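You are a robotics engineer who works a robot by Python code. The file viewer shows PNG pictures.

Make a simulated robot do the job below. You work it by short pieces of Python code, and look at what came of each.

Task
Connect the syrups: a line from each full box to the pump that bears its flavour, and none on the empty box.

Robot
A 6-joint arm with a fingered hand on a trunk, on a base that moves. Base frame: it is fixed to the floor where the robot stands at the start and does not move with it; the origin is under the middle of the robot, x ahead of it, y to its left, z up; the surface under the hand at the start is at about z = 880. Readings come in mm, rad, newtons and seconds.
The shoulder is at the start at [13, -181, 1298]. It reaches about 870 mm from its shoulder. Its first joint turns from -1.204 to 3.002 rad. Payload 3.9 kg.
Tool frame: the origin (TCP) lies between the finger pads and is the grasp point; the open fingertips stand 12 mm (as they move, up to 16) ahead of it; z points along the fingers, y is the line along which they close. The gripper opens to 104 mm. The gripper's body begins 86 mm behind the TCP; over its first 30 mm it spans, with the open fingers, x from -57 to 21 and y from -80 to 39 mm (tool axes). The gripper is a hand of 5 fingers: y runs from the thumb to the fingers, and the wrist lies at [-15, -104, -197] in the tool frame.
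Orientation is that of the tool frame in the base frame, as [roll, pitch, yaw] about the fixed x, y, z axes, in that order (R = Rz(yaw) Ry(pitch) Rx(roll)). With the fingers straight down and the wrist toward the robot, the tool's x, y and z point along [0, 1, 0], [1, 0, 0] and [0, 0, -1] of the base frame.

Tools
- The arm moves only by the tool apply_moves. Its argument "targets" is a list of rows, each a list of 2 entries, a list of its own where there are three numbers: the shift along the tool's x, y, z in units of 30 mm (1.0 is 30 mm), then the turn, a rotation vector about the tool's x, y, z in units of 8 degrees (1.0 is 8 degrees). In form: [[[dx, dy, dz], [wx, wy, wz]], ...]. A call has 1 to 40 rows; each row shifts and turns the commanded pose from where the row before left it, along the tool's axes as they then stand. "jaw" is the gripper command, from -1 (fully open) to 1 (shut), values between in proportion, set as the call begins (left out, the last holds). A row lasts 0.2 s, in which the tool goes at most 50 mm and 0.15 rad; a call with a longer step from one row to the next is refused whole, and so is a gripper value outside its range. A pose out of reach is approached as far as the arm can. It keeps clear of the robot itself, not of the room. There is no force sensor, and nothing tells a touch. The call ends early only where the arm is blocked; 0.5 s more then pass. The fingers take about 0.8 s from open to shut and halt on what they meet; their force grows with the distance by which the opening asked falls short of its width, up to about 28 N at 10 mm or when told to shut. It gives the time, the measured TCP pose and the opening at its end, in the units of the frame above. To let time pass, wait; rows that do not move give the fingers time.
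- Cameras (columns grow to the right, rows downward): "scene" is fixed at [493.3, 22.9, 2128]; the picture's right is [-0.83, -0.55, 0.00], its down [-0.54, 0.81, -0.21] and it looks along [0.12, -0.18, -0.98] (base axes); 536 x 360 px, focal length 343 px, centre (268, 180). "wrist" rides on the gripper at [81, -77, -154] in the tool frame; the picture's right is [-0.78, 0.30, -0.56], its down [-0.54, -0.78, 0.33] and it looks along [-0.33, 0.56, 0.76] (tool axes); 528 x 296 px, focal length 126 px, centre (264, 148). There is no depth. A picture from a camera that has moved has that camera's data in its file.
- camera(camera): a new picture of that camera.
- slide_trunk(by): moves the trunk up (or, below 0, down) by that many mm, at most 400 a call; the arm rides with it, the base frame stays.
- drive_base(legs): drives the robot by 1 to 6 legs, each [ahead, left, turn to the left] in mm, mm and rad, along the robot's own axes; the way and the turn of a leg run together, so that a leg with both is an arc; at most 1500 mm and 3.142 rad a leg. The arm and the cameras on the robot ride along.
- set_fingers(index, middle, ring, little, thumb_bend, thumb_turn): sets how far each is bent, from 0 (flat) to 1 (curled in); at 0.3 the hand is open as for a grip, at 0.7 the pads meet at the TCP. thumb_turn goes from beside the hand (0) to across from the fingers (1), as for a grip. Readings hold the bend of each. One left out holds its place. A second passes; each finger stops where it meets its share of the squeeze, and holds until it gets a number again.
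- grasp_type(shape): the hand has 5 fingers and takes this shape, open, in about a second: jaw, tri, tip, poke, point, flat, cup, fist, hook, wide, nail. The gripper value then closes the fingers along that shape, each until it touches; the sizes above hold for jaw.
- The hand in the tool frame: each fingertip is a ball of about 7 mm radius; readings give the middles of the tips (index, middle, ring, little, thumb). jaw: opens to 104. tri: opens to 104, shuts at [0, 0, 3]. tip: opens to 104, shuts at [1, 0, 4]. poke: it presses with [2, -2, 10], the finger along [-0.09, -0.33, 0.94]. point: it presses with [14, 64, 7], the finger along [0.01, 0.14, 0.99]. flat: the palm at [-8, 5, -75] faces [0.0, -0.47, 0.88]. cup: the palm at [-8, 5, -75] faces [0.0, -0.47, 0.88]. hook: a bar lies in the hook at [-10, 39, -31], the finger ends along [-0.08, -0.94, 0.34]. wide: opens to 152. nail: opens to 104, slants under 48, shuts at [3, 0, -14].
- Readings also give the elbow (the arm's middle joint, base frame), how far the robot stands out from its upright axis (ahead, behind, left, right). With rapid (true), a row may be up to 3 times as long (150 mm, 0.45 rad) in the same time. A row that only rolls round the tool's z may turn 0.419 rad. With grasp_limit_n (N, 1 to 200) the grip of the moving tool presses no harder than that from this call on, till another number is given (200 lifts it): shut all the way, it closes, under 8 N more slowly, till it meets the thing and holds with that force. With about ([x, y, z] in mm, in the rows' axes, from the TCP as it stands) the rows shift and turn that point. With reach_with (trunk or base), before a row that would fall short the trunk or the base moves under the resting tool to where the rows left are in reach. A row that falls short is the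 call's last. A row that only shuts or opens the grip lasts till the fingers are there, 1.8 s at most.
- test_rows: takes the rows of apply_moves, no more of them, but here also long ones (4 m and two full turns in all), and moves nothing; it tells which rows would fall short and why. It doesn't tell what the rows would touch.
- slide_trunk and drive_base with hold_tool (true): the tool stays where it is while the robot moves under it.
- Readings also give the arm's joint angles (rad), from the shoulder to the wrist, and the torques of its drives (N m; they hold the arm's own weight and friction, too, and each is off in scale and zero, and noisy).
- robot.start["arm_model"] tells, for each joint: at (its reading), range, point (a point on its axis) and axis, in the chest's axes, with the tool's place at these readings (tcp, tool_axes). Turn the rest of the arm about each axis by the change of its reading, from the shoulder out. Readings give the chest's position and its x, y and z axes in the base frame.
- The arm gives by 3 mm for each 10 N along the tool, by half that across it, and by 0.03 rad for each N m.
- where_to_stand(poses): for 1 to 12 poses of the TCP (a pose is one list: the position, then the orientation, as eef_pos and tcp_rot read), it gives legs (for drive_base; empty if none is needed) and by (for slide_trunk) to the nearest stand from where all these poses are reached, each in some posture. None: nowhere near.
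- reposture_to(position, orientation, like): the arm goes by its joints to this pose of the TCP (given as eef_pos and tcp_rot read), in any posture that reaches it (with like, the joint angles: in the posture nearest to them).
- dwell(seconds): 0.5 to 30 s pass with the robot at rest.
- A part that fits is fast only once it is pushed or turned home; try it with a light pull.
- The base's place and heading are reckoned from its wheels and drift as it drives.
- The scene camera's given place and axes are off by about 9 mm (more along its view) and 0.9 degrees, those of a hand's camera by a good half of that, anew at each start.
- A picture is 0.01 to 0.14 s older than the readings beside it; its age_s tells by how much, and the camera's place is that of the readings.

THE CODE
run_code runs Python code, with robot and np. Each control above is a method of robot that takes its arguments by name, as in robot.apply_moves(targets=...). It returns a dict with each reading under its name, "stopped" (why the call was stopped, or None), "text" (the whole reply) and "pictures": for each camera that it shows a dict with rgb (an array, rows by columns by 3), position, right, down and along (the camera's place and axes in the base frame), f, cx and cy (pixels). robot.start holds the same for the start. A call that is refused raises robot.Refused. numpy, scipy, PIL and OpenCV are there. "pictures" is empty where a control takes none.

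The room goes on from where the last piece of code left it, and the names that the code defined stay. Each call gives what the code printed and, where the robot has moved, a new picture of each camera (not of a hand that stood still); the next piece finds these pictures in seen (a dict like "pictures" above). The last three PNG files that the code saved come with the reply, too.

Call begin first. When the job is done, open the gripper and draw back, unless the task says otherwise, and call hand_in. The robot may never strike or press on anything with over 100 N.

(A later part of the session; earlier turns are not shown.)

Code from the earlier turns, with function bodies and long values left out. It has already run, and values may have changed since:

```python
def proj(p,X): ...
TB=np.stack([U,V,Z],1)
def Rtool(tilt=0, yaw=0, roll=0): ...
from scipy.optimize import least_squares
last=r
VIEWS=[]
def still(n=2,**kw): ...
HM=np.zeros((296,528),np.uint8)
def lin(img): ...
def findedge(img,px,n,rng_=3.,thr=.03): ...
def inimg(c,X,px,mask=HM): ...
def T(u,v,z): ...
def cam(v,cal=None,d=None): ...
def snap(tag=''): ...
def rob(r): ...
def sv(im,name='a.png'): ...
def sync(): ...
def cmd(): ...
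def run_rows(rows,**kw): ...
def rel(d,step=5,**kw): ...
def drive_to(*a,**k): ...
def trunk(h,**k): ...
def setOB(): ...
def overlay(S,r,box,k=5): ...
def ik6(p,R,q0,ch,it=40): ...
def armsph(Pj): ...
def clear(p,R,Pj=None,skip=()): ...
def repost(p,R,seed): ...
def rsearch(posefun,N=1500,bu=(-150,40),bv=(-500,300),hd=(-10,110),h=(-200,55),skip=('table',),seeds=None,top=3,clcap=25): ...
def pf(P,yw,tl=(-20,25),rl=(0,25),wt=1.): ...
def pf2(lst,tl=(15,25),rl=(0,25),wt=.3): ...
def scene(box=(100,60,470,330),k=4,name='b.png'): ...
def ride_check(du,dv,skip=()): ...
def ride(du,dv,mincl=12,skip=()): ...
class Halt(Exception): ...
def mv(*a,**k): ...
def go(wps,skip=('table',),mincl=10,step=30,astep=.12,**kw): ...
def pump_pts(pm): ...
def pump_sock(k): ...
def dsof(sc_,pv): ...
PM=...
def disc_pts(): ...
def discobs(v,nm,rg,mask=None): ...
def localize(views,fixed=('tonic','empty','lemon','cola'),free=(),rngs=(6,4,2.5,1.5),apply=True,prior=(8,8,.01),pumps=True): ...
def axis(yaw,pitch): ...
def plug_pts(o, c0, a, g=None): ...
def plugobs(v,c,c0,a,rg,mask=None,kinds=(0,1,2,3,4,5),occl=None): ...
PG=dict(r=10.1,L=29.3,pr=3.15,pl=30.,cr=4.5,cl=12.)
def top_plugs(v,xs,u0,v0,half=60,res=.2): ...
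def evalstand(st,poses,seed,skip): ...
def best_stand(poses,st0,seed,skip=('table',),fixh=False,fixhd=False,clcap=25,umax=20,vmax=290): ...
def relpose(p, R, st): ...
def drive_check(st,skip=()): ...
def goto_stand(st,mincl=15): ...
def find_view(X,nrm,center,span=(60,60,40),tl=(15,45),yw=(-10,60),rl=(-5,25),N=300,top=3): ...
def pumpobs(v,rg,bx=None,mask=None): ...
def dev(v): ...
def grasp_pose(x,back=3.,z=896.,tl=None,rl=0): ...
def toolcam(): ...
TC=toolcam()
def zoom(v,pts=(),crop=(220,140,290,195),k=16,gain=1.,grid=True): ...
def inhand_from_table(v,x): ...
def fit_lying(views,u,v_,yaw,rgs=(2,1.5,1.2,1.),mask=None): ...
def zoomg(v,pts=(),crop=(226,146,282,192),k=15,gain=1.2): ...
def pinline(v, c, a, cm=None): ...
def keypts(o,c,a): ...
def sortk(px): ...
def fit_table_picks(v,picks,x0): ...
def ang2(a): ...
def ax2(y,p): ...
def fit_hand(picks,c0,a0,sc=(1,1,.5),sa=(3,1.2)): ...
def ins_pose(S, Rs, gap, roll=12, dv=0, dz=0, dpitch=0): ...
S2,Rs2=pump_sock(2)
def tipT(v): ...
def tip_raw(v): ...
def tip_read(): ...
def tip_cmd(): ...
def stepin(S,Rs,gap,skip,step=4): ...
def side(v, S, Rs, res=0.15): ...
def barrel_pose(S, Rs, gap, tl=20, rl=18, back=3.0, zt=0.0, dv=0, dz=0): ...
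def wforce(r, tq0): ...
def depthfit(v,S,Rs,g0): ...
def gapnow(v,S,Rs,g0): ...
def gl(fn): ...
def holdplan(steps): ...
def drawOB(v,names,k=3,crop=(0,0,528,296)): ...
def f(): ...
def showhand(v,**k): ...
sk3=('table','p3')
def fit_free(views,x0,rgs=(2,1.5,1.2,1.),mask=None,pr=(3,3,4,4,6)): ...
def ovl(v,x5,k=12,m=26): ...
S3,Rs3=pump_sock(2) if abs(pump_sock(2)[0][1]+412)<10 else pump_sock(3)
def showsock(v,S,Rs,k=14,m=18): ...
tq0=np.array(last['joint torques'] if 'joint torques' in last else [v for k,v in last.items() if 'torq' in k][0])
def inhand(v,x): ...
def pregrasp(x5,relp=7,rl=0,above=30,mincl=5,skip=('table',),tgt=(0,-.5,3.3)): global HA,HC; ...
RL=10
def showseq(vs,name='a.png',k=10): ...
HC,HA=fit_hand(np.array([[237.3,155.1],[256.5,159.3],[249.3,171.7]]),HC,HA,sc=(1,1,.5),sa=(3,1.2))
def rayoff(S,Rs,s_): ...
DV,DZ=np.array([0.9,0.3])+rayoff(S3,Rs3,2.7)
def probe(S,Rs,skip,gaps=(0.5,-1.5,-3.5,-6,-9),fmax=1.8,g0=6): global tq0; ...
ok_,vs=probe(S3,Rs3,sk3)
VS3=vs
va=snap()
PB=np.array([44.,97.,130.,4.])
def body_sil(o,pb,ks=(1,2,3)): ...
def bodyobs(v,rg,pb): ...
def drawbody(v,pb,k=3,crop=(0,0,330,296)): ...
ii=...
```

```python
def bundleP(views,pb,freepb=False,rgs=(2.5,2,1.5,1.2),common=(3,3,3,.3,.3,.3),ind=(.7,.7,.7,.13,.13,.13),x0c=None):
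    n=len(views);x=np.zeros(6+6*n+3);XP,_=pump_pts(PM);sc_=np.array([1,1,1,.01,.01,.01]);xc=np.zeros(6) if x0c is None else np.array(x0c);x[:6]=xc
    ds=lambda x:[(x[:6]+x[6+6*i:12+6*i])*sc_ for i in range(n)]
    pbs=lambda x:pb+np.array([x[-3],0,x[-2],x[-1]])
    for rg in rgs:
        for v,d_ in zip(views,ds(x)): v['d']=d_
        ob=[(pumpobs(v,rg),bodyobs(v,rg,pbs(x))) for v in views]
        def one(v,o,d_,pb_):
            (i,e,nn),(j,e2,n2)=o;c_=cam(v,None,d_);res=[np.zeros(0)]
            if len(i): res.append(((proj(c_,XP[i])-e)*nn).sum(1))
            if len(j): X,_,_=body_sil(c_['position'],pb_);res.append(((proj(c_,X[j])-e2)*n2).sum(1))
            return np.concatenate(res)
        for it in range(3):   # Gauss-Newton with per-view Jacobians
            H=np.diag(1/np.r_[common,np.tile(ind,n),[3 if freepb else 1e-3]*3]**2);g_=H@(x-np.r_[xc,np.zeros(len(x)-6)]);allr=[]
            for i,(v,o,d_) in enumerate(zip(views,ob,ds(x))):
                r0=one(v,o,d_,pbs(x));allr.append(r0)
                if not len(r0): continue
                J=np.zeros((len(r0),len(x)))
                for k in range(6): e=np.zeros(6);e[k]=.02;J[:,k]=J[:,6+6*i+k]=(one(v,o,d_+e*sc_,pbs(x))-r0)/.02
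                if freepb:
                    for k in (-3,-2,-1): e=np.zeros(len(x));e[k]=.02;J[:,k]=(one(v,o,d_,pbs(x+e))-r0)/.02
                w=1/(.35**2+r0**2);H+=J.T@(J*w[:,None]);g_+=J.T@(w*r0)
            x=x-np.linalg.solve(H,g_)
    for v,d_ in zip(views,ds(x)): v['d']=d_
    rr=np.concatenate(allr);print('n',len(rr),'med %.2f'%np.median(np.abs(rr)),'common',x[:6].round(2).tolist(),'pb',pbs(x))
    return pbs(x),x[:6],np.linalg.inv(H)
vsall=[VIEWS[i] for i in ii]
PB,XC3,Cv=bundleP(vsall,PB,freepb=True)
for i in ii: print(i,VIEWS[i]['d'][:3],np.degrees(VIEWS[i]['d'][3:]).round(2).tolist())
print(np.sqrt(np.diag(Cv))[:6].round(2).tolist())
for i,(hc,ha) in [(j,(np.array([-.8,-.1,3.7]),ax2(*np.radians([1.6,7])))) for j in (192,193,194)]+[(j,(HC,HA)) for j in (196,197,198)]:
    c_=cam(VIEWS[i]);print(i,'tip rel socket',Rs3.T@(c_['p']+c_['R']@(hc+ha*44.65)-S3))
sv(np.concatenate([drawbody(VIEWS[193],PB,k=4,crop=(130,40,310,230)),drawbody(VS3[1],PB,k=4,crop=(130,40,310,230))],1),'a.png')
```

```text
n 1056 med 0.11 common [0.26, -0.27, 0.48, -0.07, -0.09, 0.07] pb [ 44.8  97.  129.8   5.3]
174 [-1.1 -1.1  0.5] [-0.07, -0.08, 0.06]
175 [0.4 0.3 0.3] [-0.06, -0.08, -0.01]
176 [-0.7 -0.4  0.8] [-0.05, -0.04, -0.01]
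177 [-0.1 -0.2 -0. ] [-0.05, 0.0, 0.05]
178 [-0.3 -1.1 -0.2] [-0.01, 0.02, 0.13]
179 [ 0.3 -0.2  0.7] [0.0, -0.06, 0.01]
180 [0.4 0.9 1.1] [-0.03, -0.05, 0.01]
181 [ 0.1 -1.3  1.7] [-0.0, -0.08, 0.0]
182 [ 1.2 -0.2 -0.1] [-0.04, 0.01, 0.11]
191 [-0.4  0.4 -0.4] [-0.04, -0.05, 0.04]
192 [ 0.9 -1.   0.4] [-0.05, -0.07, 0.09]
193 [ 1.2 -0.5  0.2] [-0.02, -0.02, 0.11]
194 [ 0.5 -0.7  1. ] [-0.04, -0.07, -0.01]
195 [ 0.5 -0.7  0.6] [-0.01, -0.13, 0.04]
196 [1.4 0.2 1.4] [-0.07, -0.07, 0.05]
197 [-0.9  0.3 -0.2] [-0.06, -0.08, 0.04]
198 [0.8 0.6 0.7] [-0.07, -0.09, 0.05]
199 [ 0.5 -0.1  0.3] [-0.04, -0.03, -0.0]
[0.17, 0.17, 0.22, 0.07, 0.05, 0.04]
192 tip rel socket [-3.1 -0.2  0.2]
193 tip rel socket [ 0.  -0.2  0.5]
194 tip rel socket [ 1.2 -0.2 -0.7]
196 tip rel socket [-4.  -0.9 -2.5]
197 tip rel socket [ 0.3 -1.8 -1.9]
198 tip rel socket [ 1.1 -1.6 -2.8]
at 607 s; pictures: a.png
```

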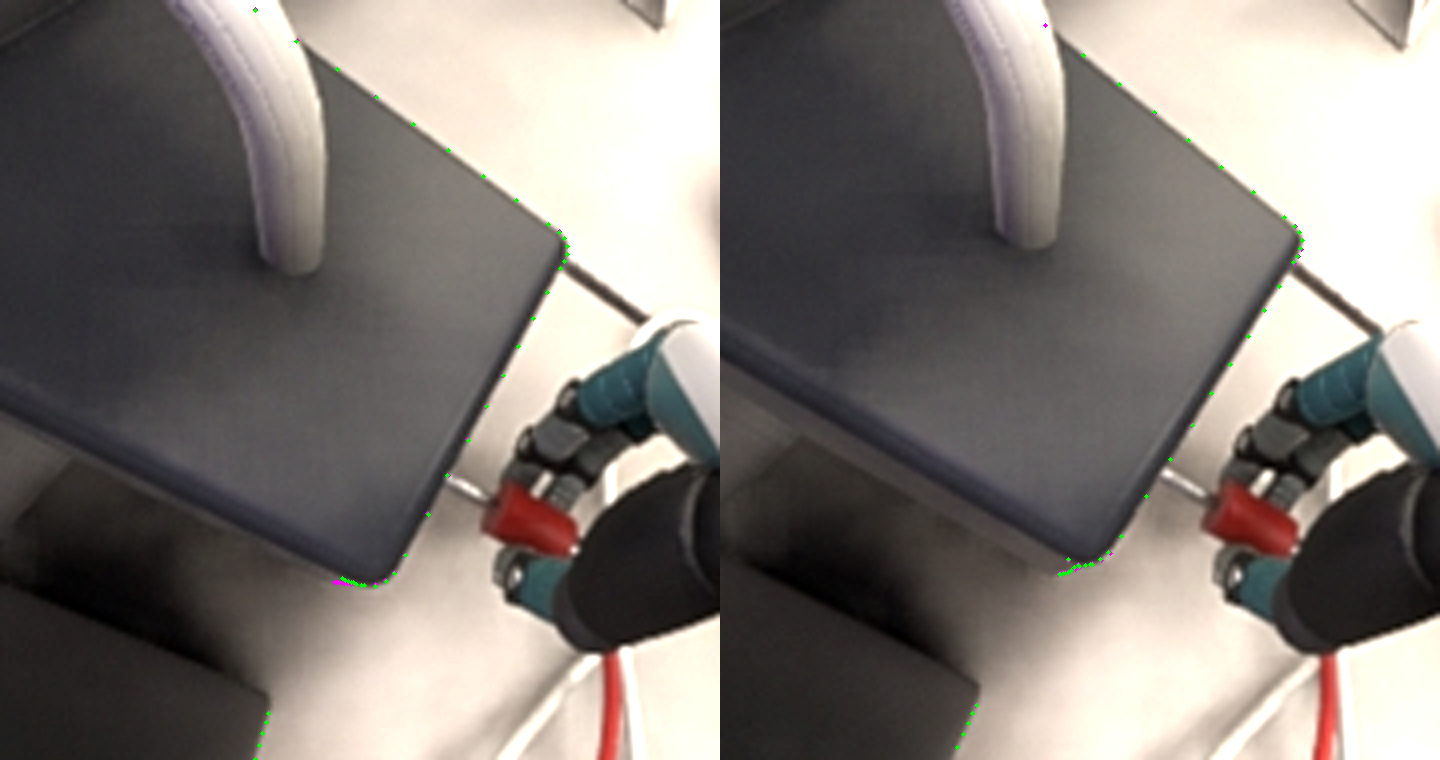

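```python
HC,HA=fit_hand(np.array([[237.2,155.5],[256.9,159.6],[249.7,171.9]]),HC,HA,sc=(1,1,.5),sa=(3,1.2))
def measP(v,S,Rs):
    import io,contextlib
    with contextlib.redirect_stdout(io.StringIO()): bundleP([v],PB,rgs=(3,1.5),common=(.3,.3,.3,.03,.03,.03),ind=(.8,.8,.8,.07,.07,.07),x0c=XC3)
    return Rs.T@(tipT(v)[0]-S)
MEAS=measP
def peck(S,Rs,tgt,skip,gaps=(0.5,-1.5,-3.5,-6,-9),fmax=2.2,g0=7):
    global DV,DZ,tq0
    tgt=np.array(tgt,float);DV,DZ=tgt+BIAS
    go([ins_pose(S,Rs,g0+3,RL,DV,DZ),ins_pose(S,Rs,g0,RL,DV,DZ)],step=8,skip=skip,mincl=-6);v=[snap()];e=MEAS(v[-1],S,Rs);print('  at',e)
    DV,DZ=np.array([DV,DZ])+.8*(tgt-e[1:]);mv([ins_pose(S,Rs,g0-3,RL,DV,DZ)],step=3,test=False);v.append(snap());e=MEAS(v[-1],S,Rs);print('  at',e);tq0=np.array(last['joint torques'])
    DV,DZ=np.array([DV,DZ])+.4*(tgt-e[1:])
    for g in gaps:
        r=mv([ins_pose(S,Rs,g,RL,DV,DZ)],step=3,test=False);F=Rs.T@wforce(last,tq0);v.append(snap());print('   gap',g,'F',F,'tip',MEAS(v[-1],S,Rs))
        if -F[0]>fmax: print('CONTACT');return False,v
    return True,v
BIAS=np.array([1.2,0.2])
ok_,vs=peck(S3,Rs3,rayoff(S3,Rs3,-3),sk3);showseq(vs)
```

```text
in hand [-0.8  0.4  3.5  4.3  6.7] from [-0.6  0.4  3.7  5.1  6.7] res [ 0.5  0.6 -0.1 -0.  -1.1 -1.1] tip [43.4  3.7  8.6]
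check ok True margin 0.22 sv 120 (40, 'p3', 'h3', [636.0, -410.0, 931.0]) q [-0.54, 2.34, 1.37, -1.24, 1.15, -0.99] elbow [ 359. -465. 1296.]
t 607.4 stopped None T [ 637.2 -411.   930. ] w 14.9 q [-0.525, 2.351, 0.0, 1.381, -1.25, 1.157, -0.979] elbowT [ 356.2 -463.5 1296.8]
   dev [ 1.3 -1.  -0.8] tq [17.33, 13.7, -0.52, -3.54, 0.07, 0.06, -0.11]
  at [-5.8  1.2  3.1]
t 608.2 stopped None T [ 640.4 -410.   929.8] w 14.8 q [-0.536, 2.354, 0.0, 1.365, -1.241, 1.154, -0.99] elbowT [ 359.8 -462.1 1298.9]
   dev [ 1.5  0.3 -0.8] tq [17.4, 13.42, -0.44, -3.56, 0.02, 0.06, -0.11]
  at [-1.9  0.4  2.6]
t 609.2 stopped None T [ 641.1 -411.2  931.2] w 13.9 q [-0.546, 2.361, 0.0, 1.351, -1.23, 1.152, -0.998] elbowT [ 359.3 -457.5 1294.2]
   dev [-1.3 -1.   0.4] tq [19.4, 13.74, -0.59, -4.03, -0.15, -0.15, -0.01]
   gap 0.5 F [-1.1 -0.  -1.9] tip [0.8 0.9 2.5]
t 609.8 stopped None T [ 643.6 -411.1  929.7] w 14.4 q [-0.553, 2.363, 0.0, 1.34, -1.222, 1.15, -1.007] elbowT [ 358.8 -457.3 1296.5]
   dev [-0.8 -0.9 -1.1] tq [19.22, 13.28, -0.43, -5.05, -0.36, -0.86, 0.14]
   gap -1.5 F [-5.  -0.1 -0.3] tip [1.4 0.9 2.5]
CONTACT
at 610 s; pictures: scene, wrist, a.png
```

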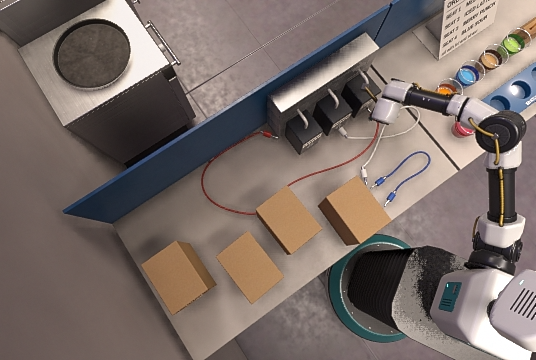

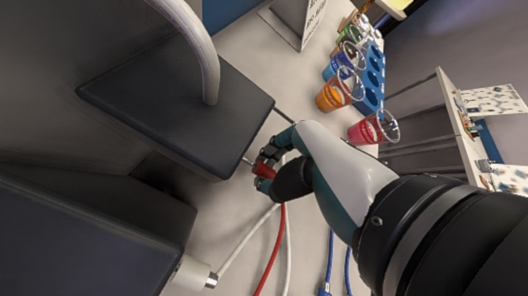

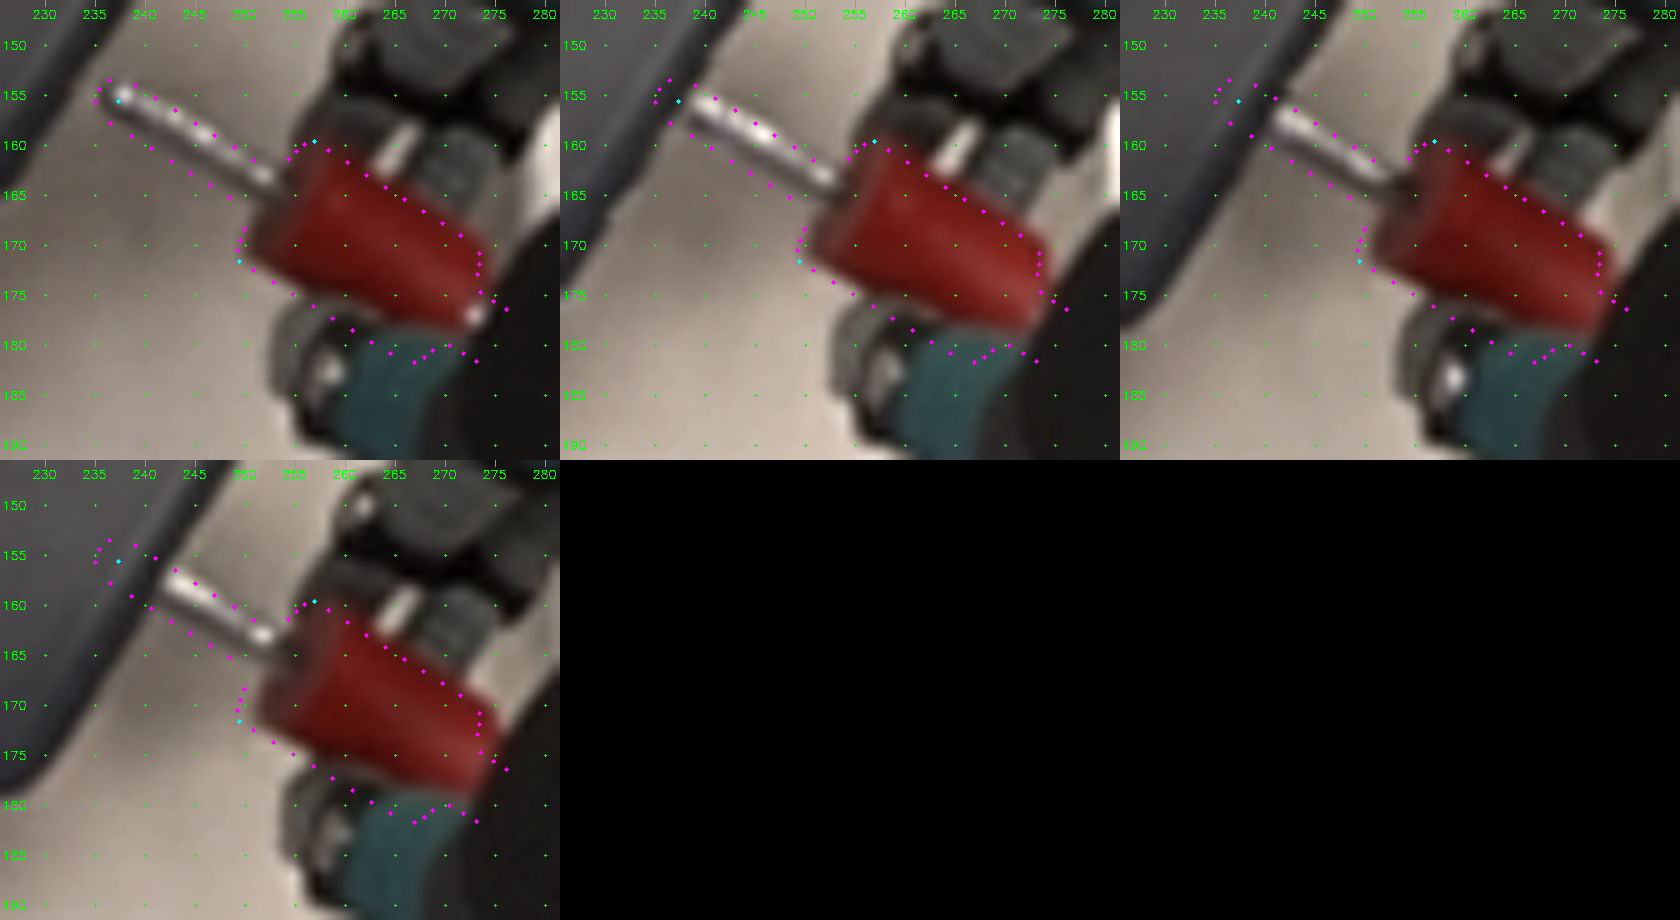

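```python
mv([ins_pose(S3,Rs3,9,RL,DV,DZ)],step=10,test=False)
BIAS=np.array([1.2,0.3])
ok_,vs=peck(S3,Rs3,rayoff(S3,Rs3,4.3),sk3);showseq(vs)
if not ok_:
    mv([ins_pose(S3,Rs3,12,RL,DV,DZ)],step=10,test=False);va=snap();sv(showhand(va,k=20,crop=(230,146,280,186)),'c.png')
```

```text
t 610.7 stopped None T [ 634.  -410.5  930.9] w 14.5 q [-0.518, 2.346, 0.0, 1.391, -1.26, 1.159, -0.97] elbowT [ 353.3 -466.9 1302. ]
   dev [ 0.1 -0.3  0.1] tq [17.01, 13.28, -0.47, -3.48, 0.08, 0.16, -0.13]
check ok True margin 0.23 sv 119 (39, 'pipe3', 'h8', [636.0, -412.0, 924.0]) q [-0.54, 2.33, 1.37, -1.26, 1.14, -0.98] elbow [ 360. -467. 1292.]
t 611.4 stopped None T [ 636.6 -413.2  923.7] w 14.5 q [-0.538, 2.344, 0.0, 1.379, -1.257, 1.147, -0.976] elbowT [ 358.4 -464.1 1294.5]
   dev [ 0.7 -1.2 -0.2] tq [17.53, 13.38, -0.49, -3.16, -0.02, 0.09, -0.03]
  at [-5.5 -1.6 -3.3]
t 612.0 stopped None T [ 640.1 -411.5  922.9] w 14.5 q [-0.548, 2.351, 0.0, 1.368, -1.246, 1.141, -0.981] elbowT [ 362.5 -462.1 1295.4]
   dev [ 1.2  0.2 -0.3] tq [18.16, 12.92, -0.41, -3.23, -0.07, 0.1, 0.02]
  at [-3.  -0.9 -4.3]
t 612.6 stopped None T [ 642.  -412.5  923.3] w 14.5 q [-0.56, 2.356, 0.0, 1.351, -1.234, 1.138, -0.993] elbowT [ 357.1 -457.8 1293.7]
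   dev [-0.4 -0.6  0.1] tq [18.64, 13.75, -0.42, -4.21, -0.12, -0.42, 0.03]
   gap 0.5 F [-2.3 -0.8 -0.8] tip [ 0.5 -1.3 -4.5]
CONTACT
t 613.5 stopped None T [ 631.6 -411.9  922.6] w 14.5 q [-0.524, 2.337, 0.0, 1.407, -1.276, 1.15, -0.955] elbowT [ 355.  -465.7 1294.3]
   dev [ 0.7 -0.1 -0.6] tq [17.87, 12.54, -0.46, -3.15, -0.08, 0.2, -0.05]
at 614 s; pictures: scene, wrist, a.png, c.png
```

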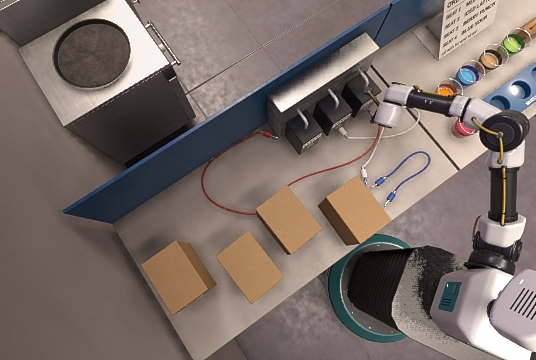

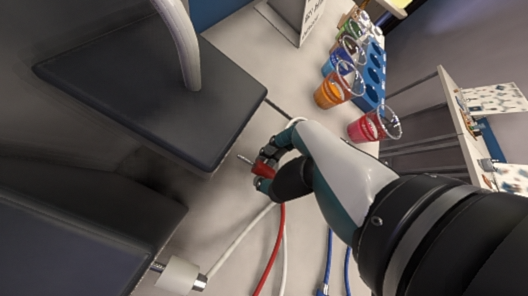

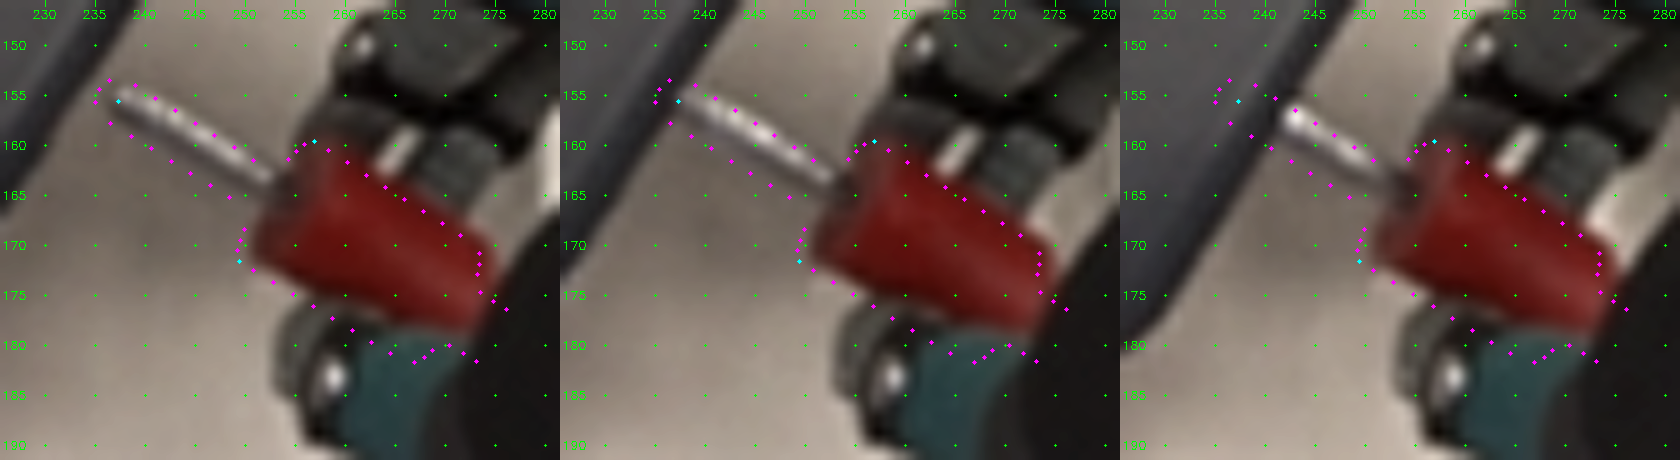

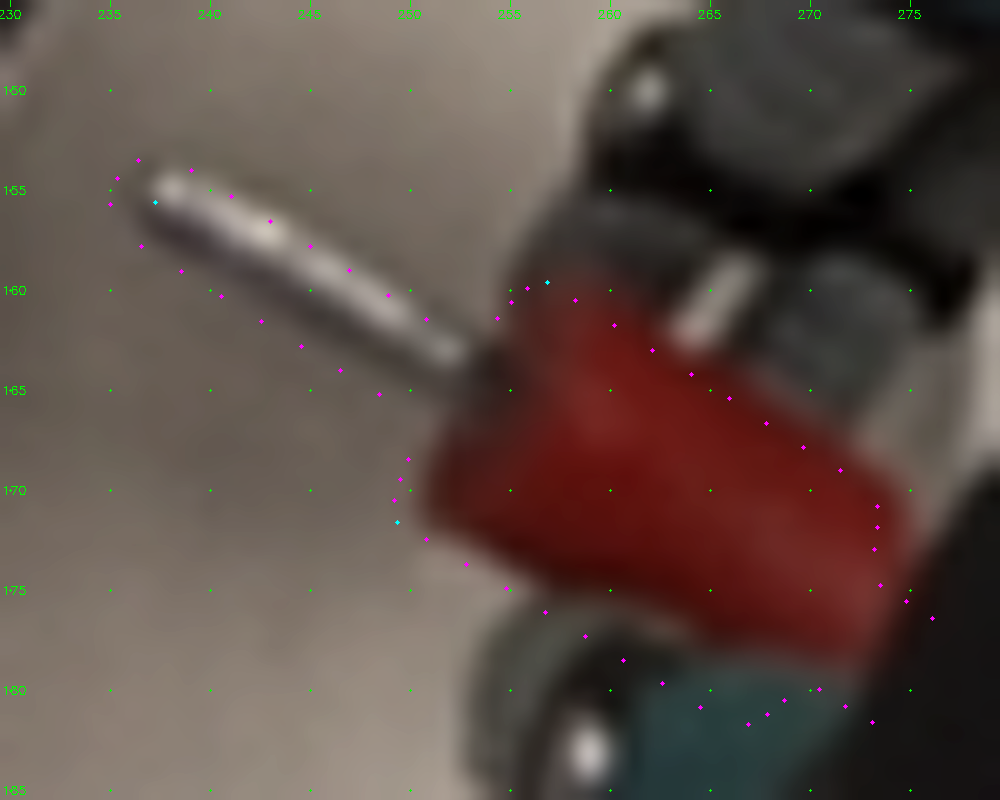

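```python
def keypts4(o,c,a):
    K=keypts(o,c,a);P_=proj(TC,K);P_=sortk(P_)
    w=o-c;w=w-(w@a)*a;d=np.linalg.norm(w);w/=d;b=np.cross(a,w);th=np.linspace(-1.7,1.7,69)
    rim=proj(TC,c-a*PG['L']/2+PG['r']*(np.outer(np.cos(th),w)+np.outer(np.sin(th),b)))
    return P_,rim[:,0].max()
def fit_hand2(picks,xr,y0=-1.7,sy=.5,yaw0=2,syaw=3,p0=7,sp=6,z0=2,sz=5):
    def f(x):
        P_,m=keypts4(TC['position'],x[:3],ax2(*np.radians(x[3:])))
        return np.r_[((P_-picks)/np.array([[.2],[.3],[.3]])).ravel(),(m-xr)/.25,(x[1]-y0)/sy,(x[2]-z0)/sz,(x[3]-yaw0)/syaw,(x[4]-p0)/sp]
    o=least_squares(f,np.array([0,y0,z0,yaw0,p0],float));x=o.x;a=ax2(*np.radians(x[3:]));C=np.linalg.inv(o.jac.T@o.jac);g_=np.array([0,0,1,0,44.65*np.pi/180])
    print('in hand',x,'res',o.fun[:8].round(1),'tip',x[:3]+a*44.65,'sd tip z %.1f'%np.sqrt(g_@C@g_));return x[:3],a
print('first light grasp');fit_hand2(np.array([[235.0,158.4],[254.6,160.2],[248.4,172.6]]),272.5,y0=-.6,yaw0=-3)
print('after lift');fit_hand2(np.array([[235.9,157.9],[256.0,160.4],[249.2,172.8]]),273.2,yaw0=0)
print('before attempt 2');fit_hand2(np.array([[236.4,157.0],[256.2,160.1],[249.3,172.5]]),273.2)
print('before attempt 3');fit_hand2(np.array([[237.3,155.1],[256.5,159.3],[249.3,171.7]]),273.4)
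print('now');hc_,ha_=fit_hand2(np.array([[238.3,155.2],[258.0,158.8],[250.7,171.6]]),274.9)
sv(np.concatenate([zoomg(VIEWS[i],[(proj(TC,np.array(VIEWS[i]['tips'])[[0,1,4]]),(255,0,255))],crop=(240,146,285,195),k=12,gain=1.6) for i in (188,190,len(VIEWS)-1)],1),'a.png')
```

```text
first light grasp
in hand [ 0.2 -0.2  4.2 -1.4  7.7] res [-0.9 -0.6  0.9  0.1  0.6  1.3 -0.1  0.7] tip [44.4 -1.3 10.2] sd tip z 3.3
after lift
in hand [-0.1 -1.3  2.2 -0.4  5.2] res [-0.3 -0.6 -0.1  0.2 -0.1  1.2  0.4  0.7] tip [44.4 -1.7  6.2] sd tip z 3.2
before attempt 2
in hand [-0.1 -1.3  2.   1.3  4.8] res [-0.4 -0.4  0.4  0.5 -0.6  0.7  0.5  0.8] tip [44.4 -0.3  5.8] sd tip z 3.2
before attempt 3
in hand [ 0.7 -1.3  0.7  3.4  2.6] res [-0.9 -0.1  1.7  0.7 -0.6 -0.1  0.1  0.8] tip [45.3  1.3  2.7] sd tip z 3.1
now
in hand [ 0.5 -1.2 -2.6  1.   0.5] res [-0.8 -0.4  1.1  1.1 -0.5  0.2  0.3  1. ] tip [45.1 -0.4 -2.2] sd tip z 2.9
at 614 s; pictures: a.png
```

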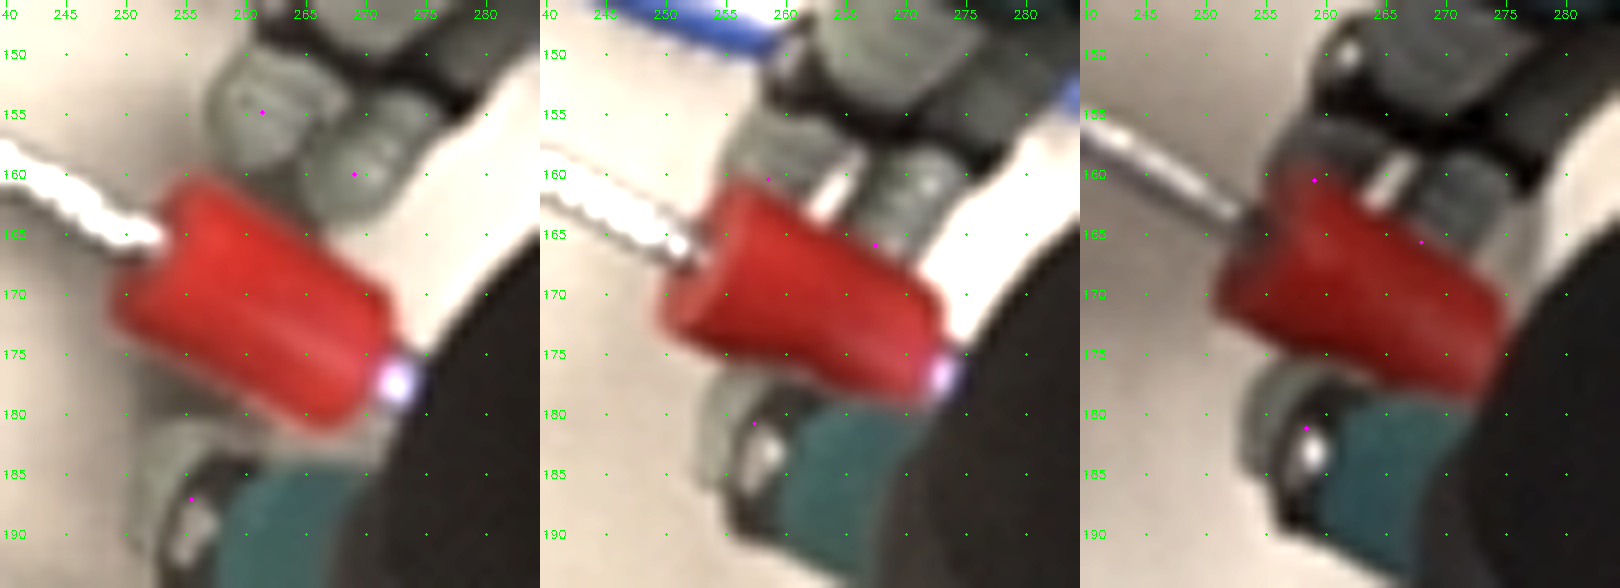

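```python
HC,HA=fit_hand2(np.array([[238.3,155.2],[258.0,158.8],[250.7,171.6]]),274.9,yaw0=2.3,syaw=1.3)
BIAS=np.array([1.0,0.3])
ok_,vs=peck(S3,Rs3,(0,0),sk3,g0=8,gaps=(1,-1,-3,-5.5,-9));showseq(vs)
if not ok_:
    mv([ins_pose(S3,Rs3,16,RL,DV,DZ)],step=10,test=False);va=snap();sv(showhand(va,k=20,crop=(230,146,280,186)),'c.png')
```

```text
in hand [ 0.2 -1.2 -2.2  2.   2. ] res [-0.8 -0.5  1.   1.4 -0.6  0.2  0.5  1.1] tip [44.8  0.4 -0.7] sd tip z 2.0
check ok True margin 0.20 sv 120 (30, 'pipe3', 'h8', [634.0, -412.0, 922.0]) q [-0.6, 2.36, 1.29, -1.15, 1.2, -1.07] elbow [ 369. -454. 1287.]
t 615.0 stopped None T [ 635.7 -411.1  922.7] w 14.5 q [-0.599, 2.377, 0.0, 1.293, -1.147, 1.21, -1.065] elbowT [ 369.4 -450.5 1290.7]
   dev [1.2 0.4 0.7] tq [18.99, 12.72, -0.5, -3.28, 0.12, 0.22, -0.03]
  at [-5.7  0.3  0.7]
t 615.8 stopped None T [ 638.8 -411.8  921.3] w 14.5 q [-0.609, 2.381, 0.0, 1.278, -1.138, 1.206, -1.075] elbowT [ 368.6 -449.7 1289.4]
   dev [ 1.3  0.  -0.1] tq [18.58, 12.48, -0.59, -3.46, 0.08, 0.22, -0.09]
  at [-3.   0.6  0.1]
t 616.5 stopped None T [ 642.1 -412.6  921.6] w 14.5 q [-0.623, 2.388, 0.0, 1.257, -1.122, 1.204, -1.089] elbowT [ 369.3 -445.4 1289.1]
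   dev [ 0.6 -0.5  0.2] tq [18.59, 12.59, -0.46, -3.57, 0.07, 0.11, -0.08]
   gap 1 F [-0.5 -0.1  0.2] tip [1.4 0.4 0.5]
t 617.1 stopped None T [ 643.6 -412.1  922.2] w 14.6 q [-0.628, 2.389, 0.0, 1.248, -1.119, 1.204, -1.094] elbowT [ 371.7 -445.3 1286.7]
   dev [ 0.2 -0.   0.8] tq [18.77, 12.47, -0.43, -3.49, 0.03, 0.09, -0.08]
   gap -1 F [-0.6  0.   0.4] tip [3.4 0.3 0.2]
t 618.7 stopped None T [ 646.3 -411.8  921.4] w 14.6 q [-0.634, 2.391, 0.0, 1.239, -1.114, 1.203, -1.101] elbowT [ 373.2 -443.7 1284.2]
   dev [0.9 0.3 0. ] tq [18.47, 12.23, -0.44, -3.77, 0.06, 0.16, -0.07]
   gap -3 F [-0.4  0.1 -0.1] tip [4.4 0.3 0.1]
t 619.3 stopped None T [ 649.  -411.8  922.7] w 14.6 q [-0.646, 2.395, 0.0, 1.223, -1.103, 1.203, -1.112] elbowT [ 373.8 -439.9 1286.1]
   dev [1.1 0.4 1.3] tq [19.33, 11.93, -0.44, -3.45, -0.06, 0.13, 0.02]
   gap -5.5 F [-0.7  0.5  0.3] tip [ 7.7 -0.3 -0.1]
t 619.9 stopped None T [ 650.9 -411.2  921.4] w 14.7 q [-0.654, 2.4, 0.0, 1.21, -1.093, 1.203, -1.121] elbowT [ 376.2 -438.7 1283.5]
   dev [-0.5  1.   0. ] tq [19.73, 12.71, -0.38, -4.12, -0.02, -0.1, -0.03]
   gap -9 F [-1.6 -0.1 -1. ] tip [10.4  0.3 -0.1]
at 620 s; pictures: scene, wrist, a.png
```

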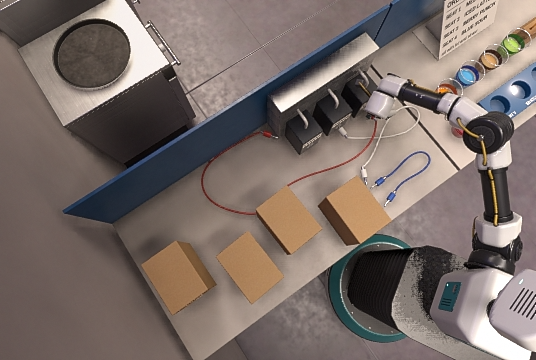

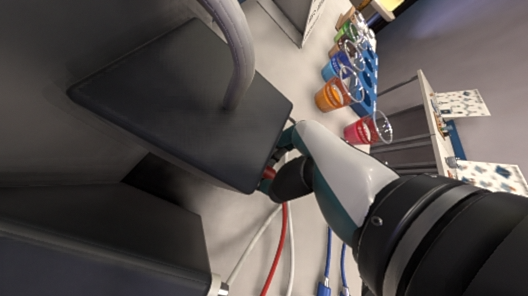

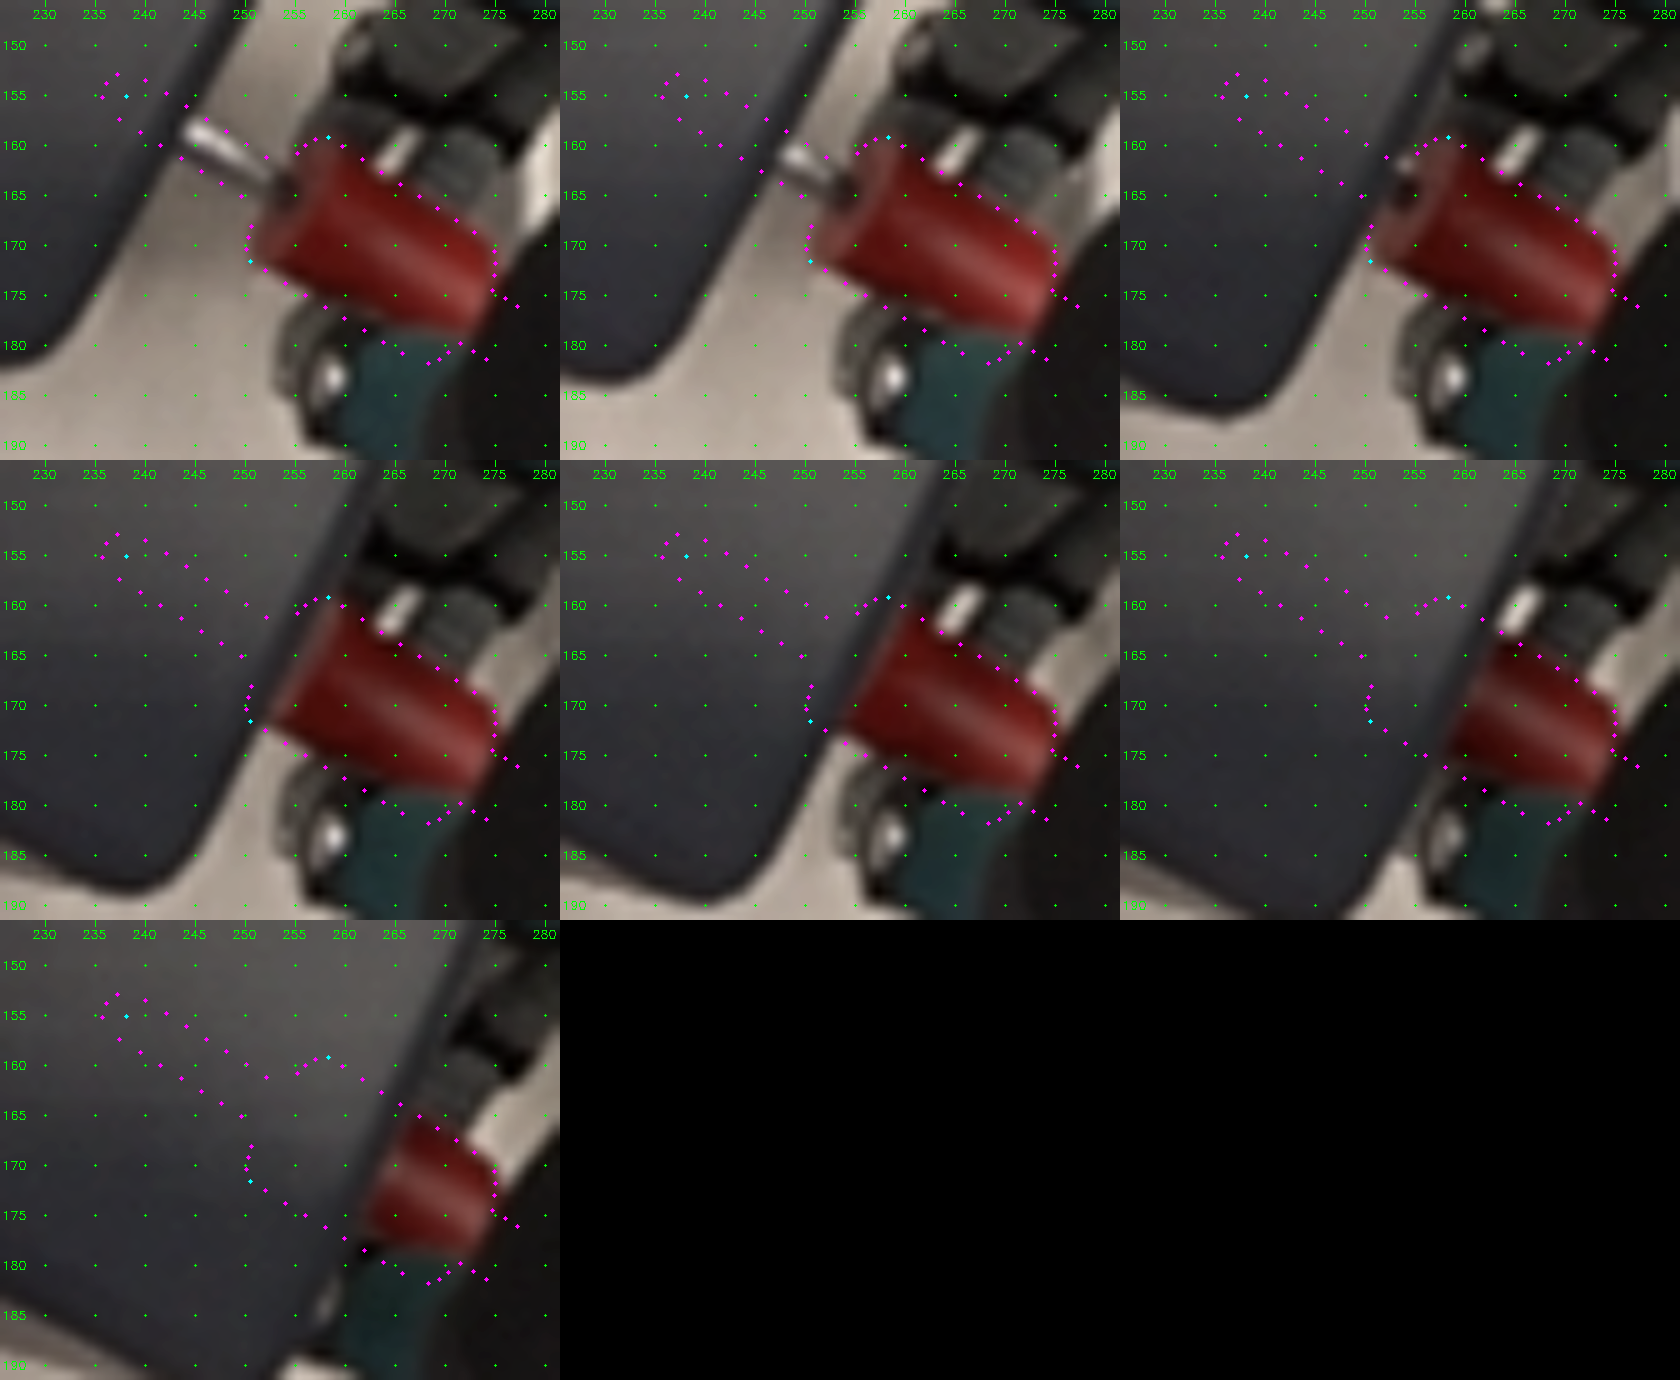

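```python
def pushin(S,Rs,gaps,fmax=14,dp=0):
    v=[]
    for g in gaps:
        r=mv([ins_pose(S,Rs,g,RL,DV,DZ,dp)],step=2,test=False);F=Rs.T@wforce(last,tq0);v.append(snap());print('   gap',g,'F',F,'tip',MEAS(v[-1],S,Rs),last['fingertips'][0],last['fingertips'][4])
        if -F[0]>fmax: print('FORCE');break
    return v
vs=pushin(S3,Rs3,(-12,-15,-18,-20.5,-23,-25),fmax=12);showseq(vs);scene((300,70,440,170),8)
```

```text
t 620.5 stopped None T [ 653.  -412.2  921.3] w 14.6 q [-0.667, 2.403, 0.0, 1.194, -1.082, 1.203, -1.131] elbowT [ 377.5 -436.7 1281.2]
   dev [-1.4 -0.  -0.1] tq [20.35, 12.84, -0.46, -4.99, -0.14, -0.63, 0.08]
   gap -12 F [-4.2 -0.3 -1.1] tip [12.1 -0.3 -0.2] [8.2, 12.9, 4.0] [-0.8, -16.7, 1.4]
t 621.4 stopped None T [ 655.2 -412.3  921.3] w 13.8 q [-0.679, 2.409, 0.0, 1.173, -1.07, 1.204, -1.145] elbowT [ 379.1 -438.9 1282.1]
   dev [-2.2 -0.2 -0.1] tq [20.71, 12.73, -0.35, -5.09, -0.17, -0.68, 0.14]
   gap -15 F [-4.5 -0.1 -1.3] tip [15.5 -0.1 -0.4] [8.5, 12.4, 3.9] [-0.8, -16.7, 1.4]
t 622.5 stopped None T [ 659.7 -413.   920.7] w 13.4 q [-0.688, 2.412, 0.0, 1.159, -1.061, 1.203, -1.154] elbowT [ 379.7 -432.6 1277.7]
   dev [-0.7 -0.8 -0.7] tq [21.04, 12.79, -0.52, -5.27, -0.37, -0.81, 0.23]
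   gap -18 F [-5.5  0.6 -1.1] tip [18.4 -0.3 -0.5] [8.5, 12.4, 3.9] [-0.8, -16.7, 1.4]
t 623.4 stopped None T [ 661.4 -412.9  919.7] w 13.4 q [-0.696, 2.416, 0.0, 1.148, -1.051, 1.203, -1.162] elbowT [ 381.  -431.2 1277.1]
   dev [-1.6 -0.7 -1.7] tq [21.6, 11.47, -0.55, -5.34, -0.63, -0.93, 0.31]
   gap -20.5 F [-6.6  1.7 -0.1] tip [20.4  0.7 -1. ] [8.5, 12.4, 3.9] [-1.6, -15.4, 2.3]
t 624.4 stopped None T [ 664.6 -411.6  920.5] w 12.9 q [-0.705, 2.419, 0.0, 1.134, -1.044, 1.203, -1.171] elbowT [ 382.3 -433.6 1274.4]
   dev [-0.8  0.6 -0.9] tq [22.78, 13.09, -0.4, -6.4, -0.61, -1.02, 0.34]
   gap -23 F [-6.9  1.2 -3.8] tip [22.5  0.5 -1.6] [8.5, 12.4, 3.9] [-1.6, -15.4, 2.3]
t 625.1 stopped None T [ 665.6 -411.8  919. ] w 12.6 q [-0.712, 2.421, 0.0, 1.126, -1.037, 1.203, -1.178] elbowT [ 382.6 -429.5 1273.2]
   dev [-1.8  0.4 -2.4] tq [23.23, 13.02, -0.5, -6.78, -0.82, -1.13, 0.38]
   gap -25 F [-7.8  2.  -4.1] tip [24.1  0.6 -2.1] [8.8, 11.5, 4.4] [-1.6, -15.4, 2.3]
at 625 s; pictures: scene, wrist, a.png, b.png
```

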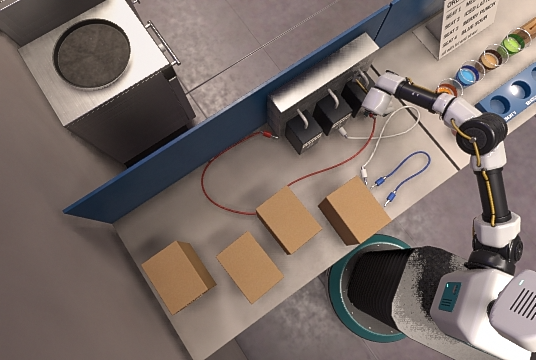

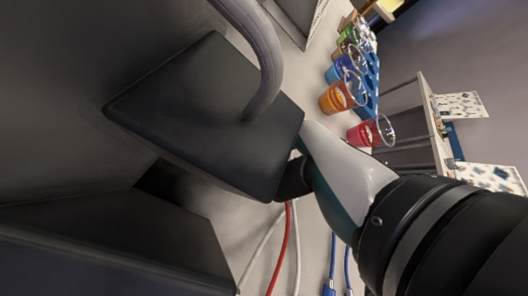

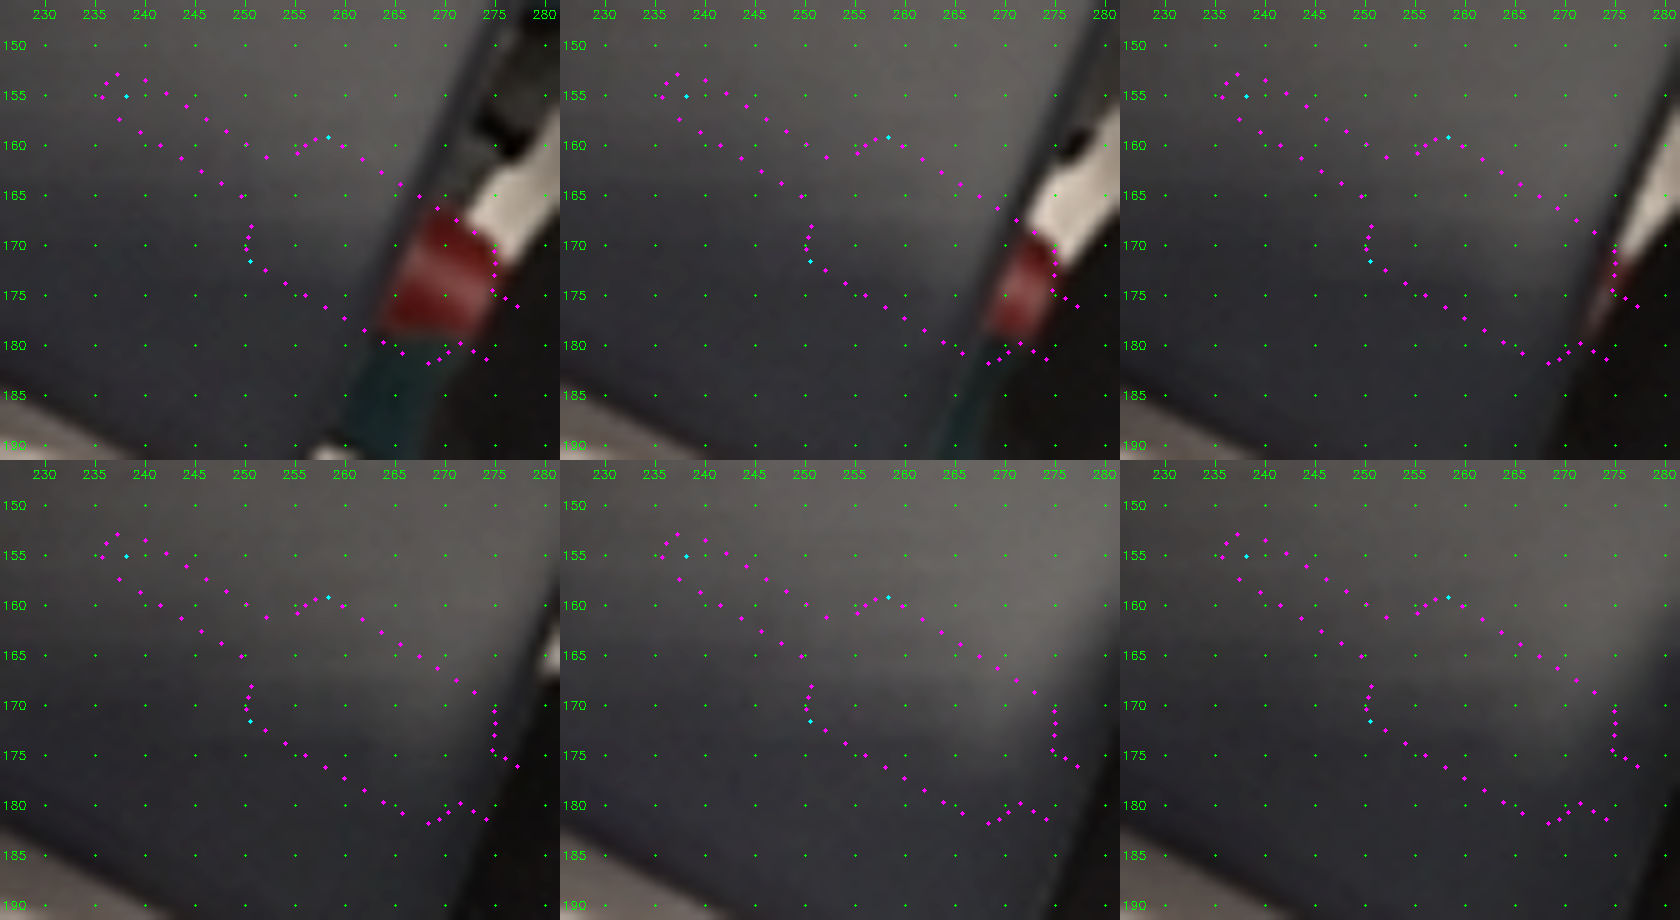

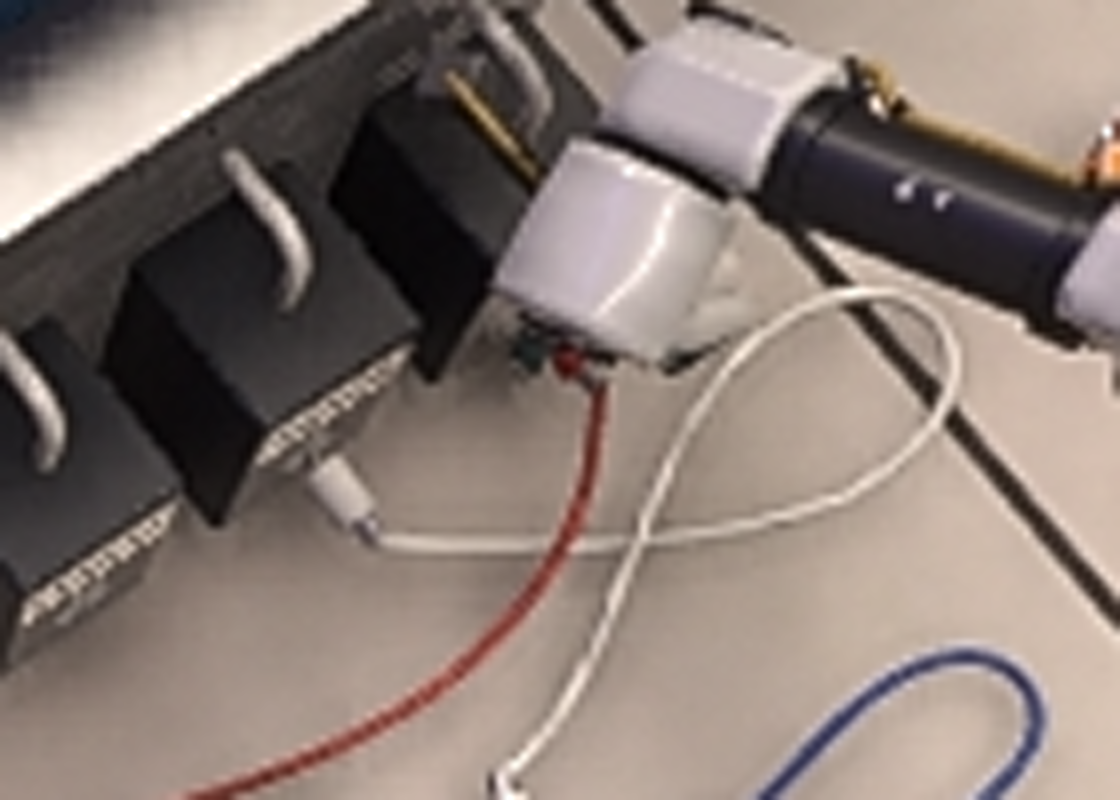

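```python
mv([ins_pose(S3,Rs3,-22.5,RL,DV,DZ)],step=3,test=False);still(4,jaw=.36)
p,R=cmd();go([(p-R[:,2]*40+TB@np.array([-8,0,0.]),R),(T(625,-425,985),Rtool(28,0,15))],skip=sk3,mincl=-3,step=12)
v=snap(); bundleP([v],PB,rgs=(3,1.5),x0c=XC3,common=(.5,.5,.5,.05,.05,.05))
sv(np.concatenate([side(v,S3,Rs3),side(v,S2,Rs2)],1),'a.png')
```

```text
t 625.8 stopped None T [ 663.6 -412.   919.3] w 12.4 q [-0.703, 2.419, 0.0, 1.14, -1.047, 1.199, -1.168] elbowT [ 381.  -431.2 1275.7]
   dev [-1.3  0.2 -2.1] tq [23.02, 11.4, -0.5, -5.12, -0.62, -0.26, 0.28]
t 627.6 stopped None T [ 665.2 -411.5  922.7] w 33.6 q [-0.7, 2.417, 0.0, 1.138, -1.049, 1.201, -1.168] elbowT [ 379.3 -431.2 1280.4]
check ok True margin 0.17 sv 84 (9, 'p3', 'h3', [662.0, -415.0, 935.0]) q [-0.14, 2.11, 1.68, -1.67, 1.23, -0.53] elbow [ 304. -550. 1289.]
t 629.7 stopped None T [ 626.  -425.9  984.6] w 33.5 q [-0.154, 2.145, 0.0, 1.684, -1.656, 1.218, -0.513] elbowT [ 302.8 -544.7 1296.3]
   dev [ 1.  -0.9 -0.4] tq [12.62, 16.48, -0.41, -2.65, -0.02, -0.04, -0.04]
n 99 med 0.14 common [-0.13, 0.19, 0.78, -0.07, -0.09, 0.1] pb [ 44.8  97.  129.8   5.3]
at 630 s; pictures: scene, wrist, a.png
```

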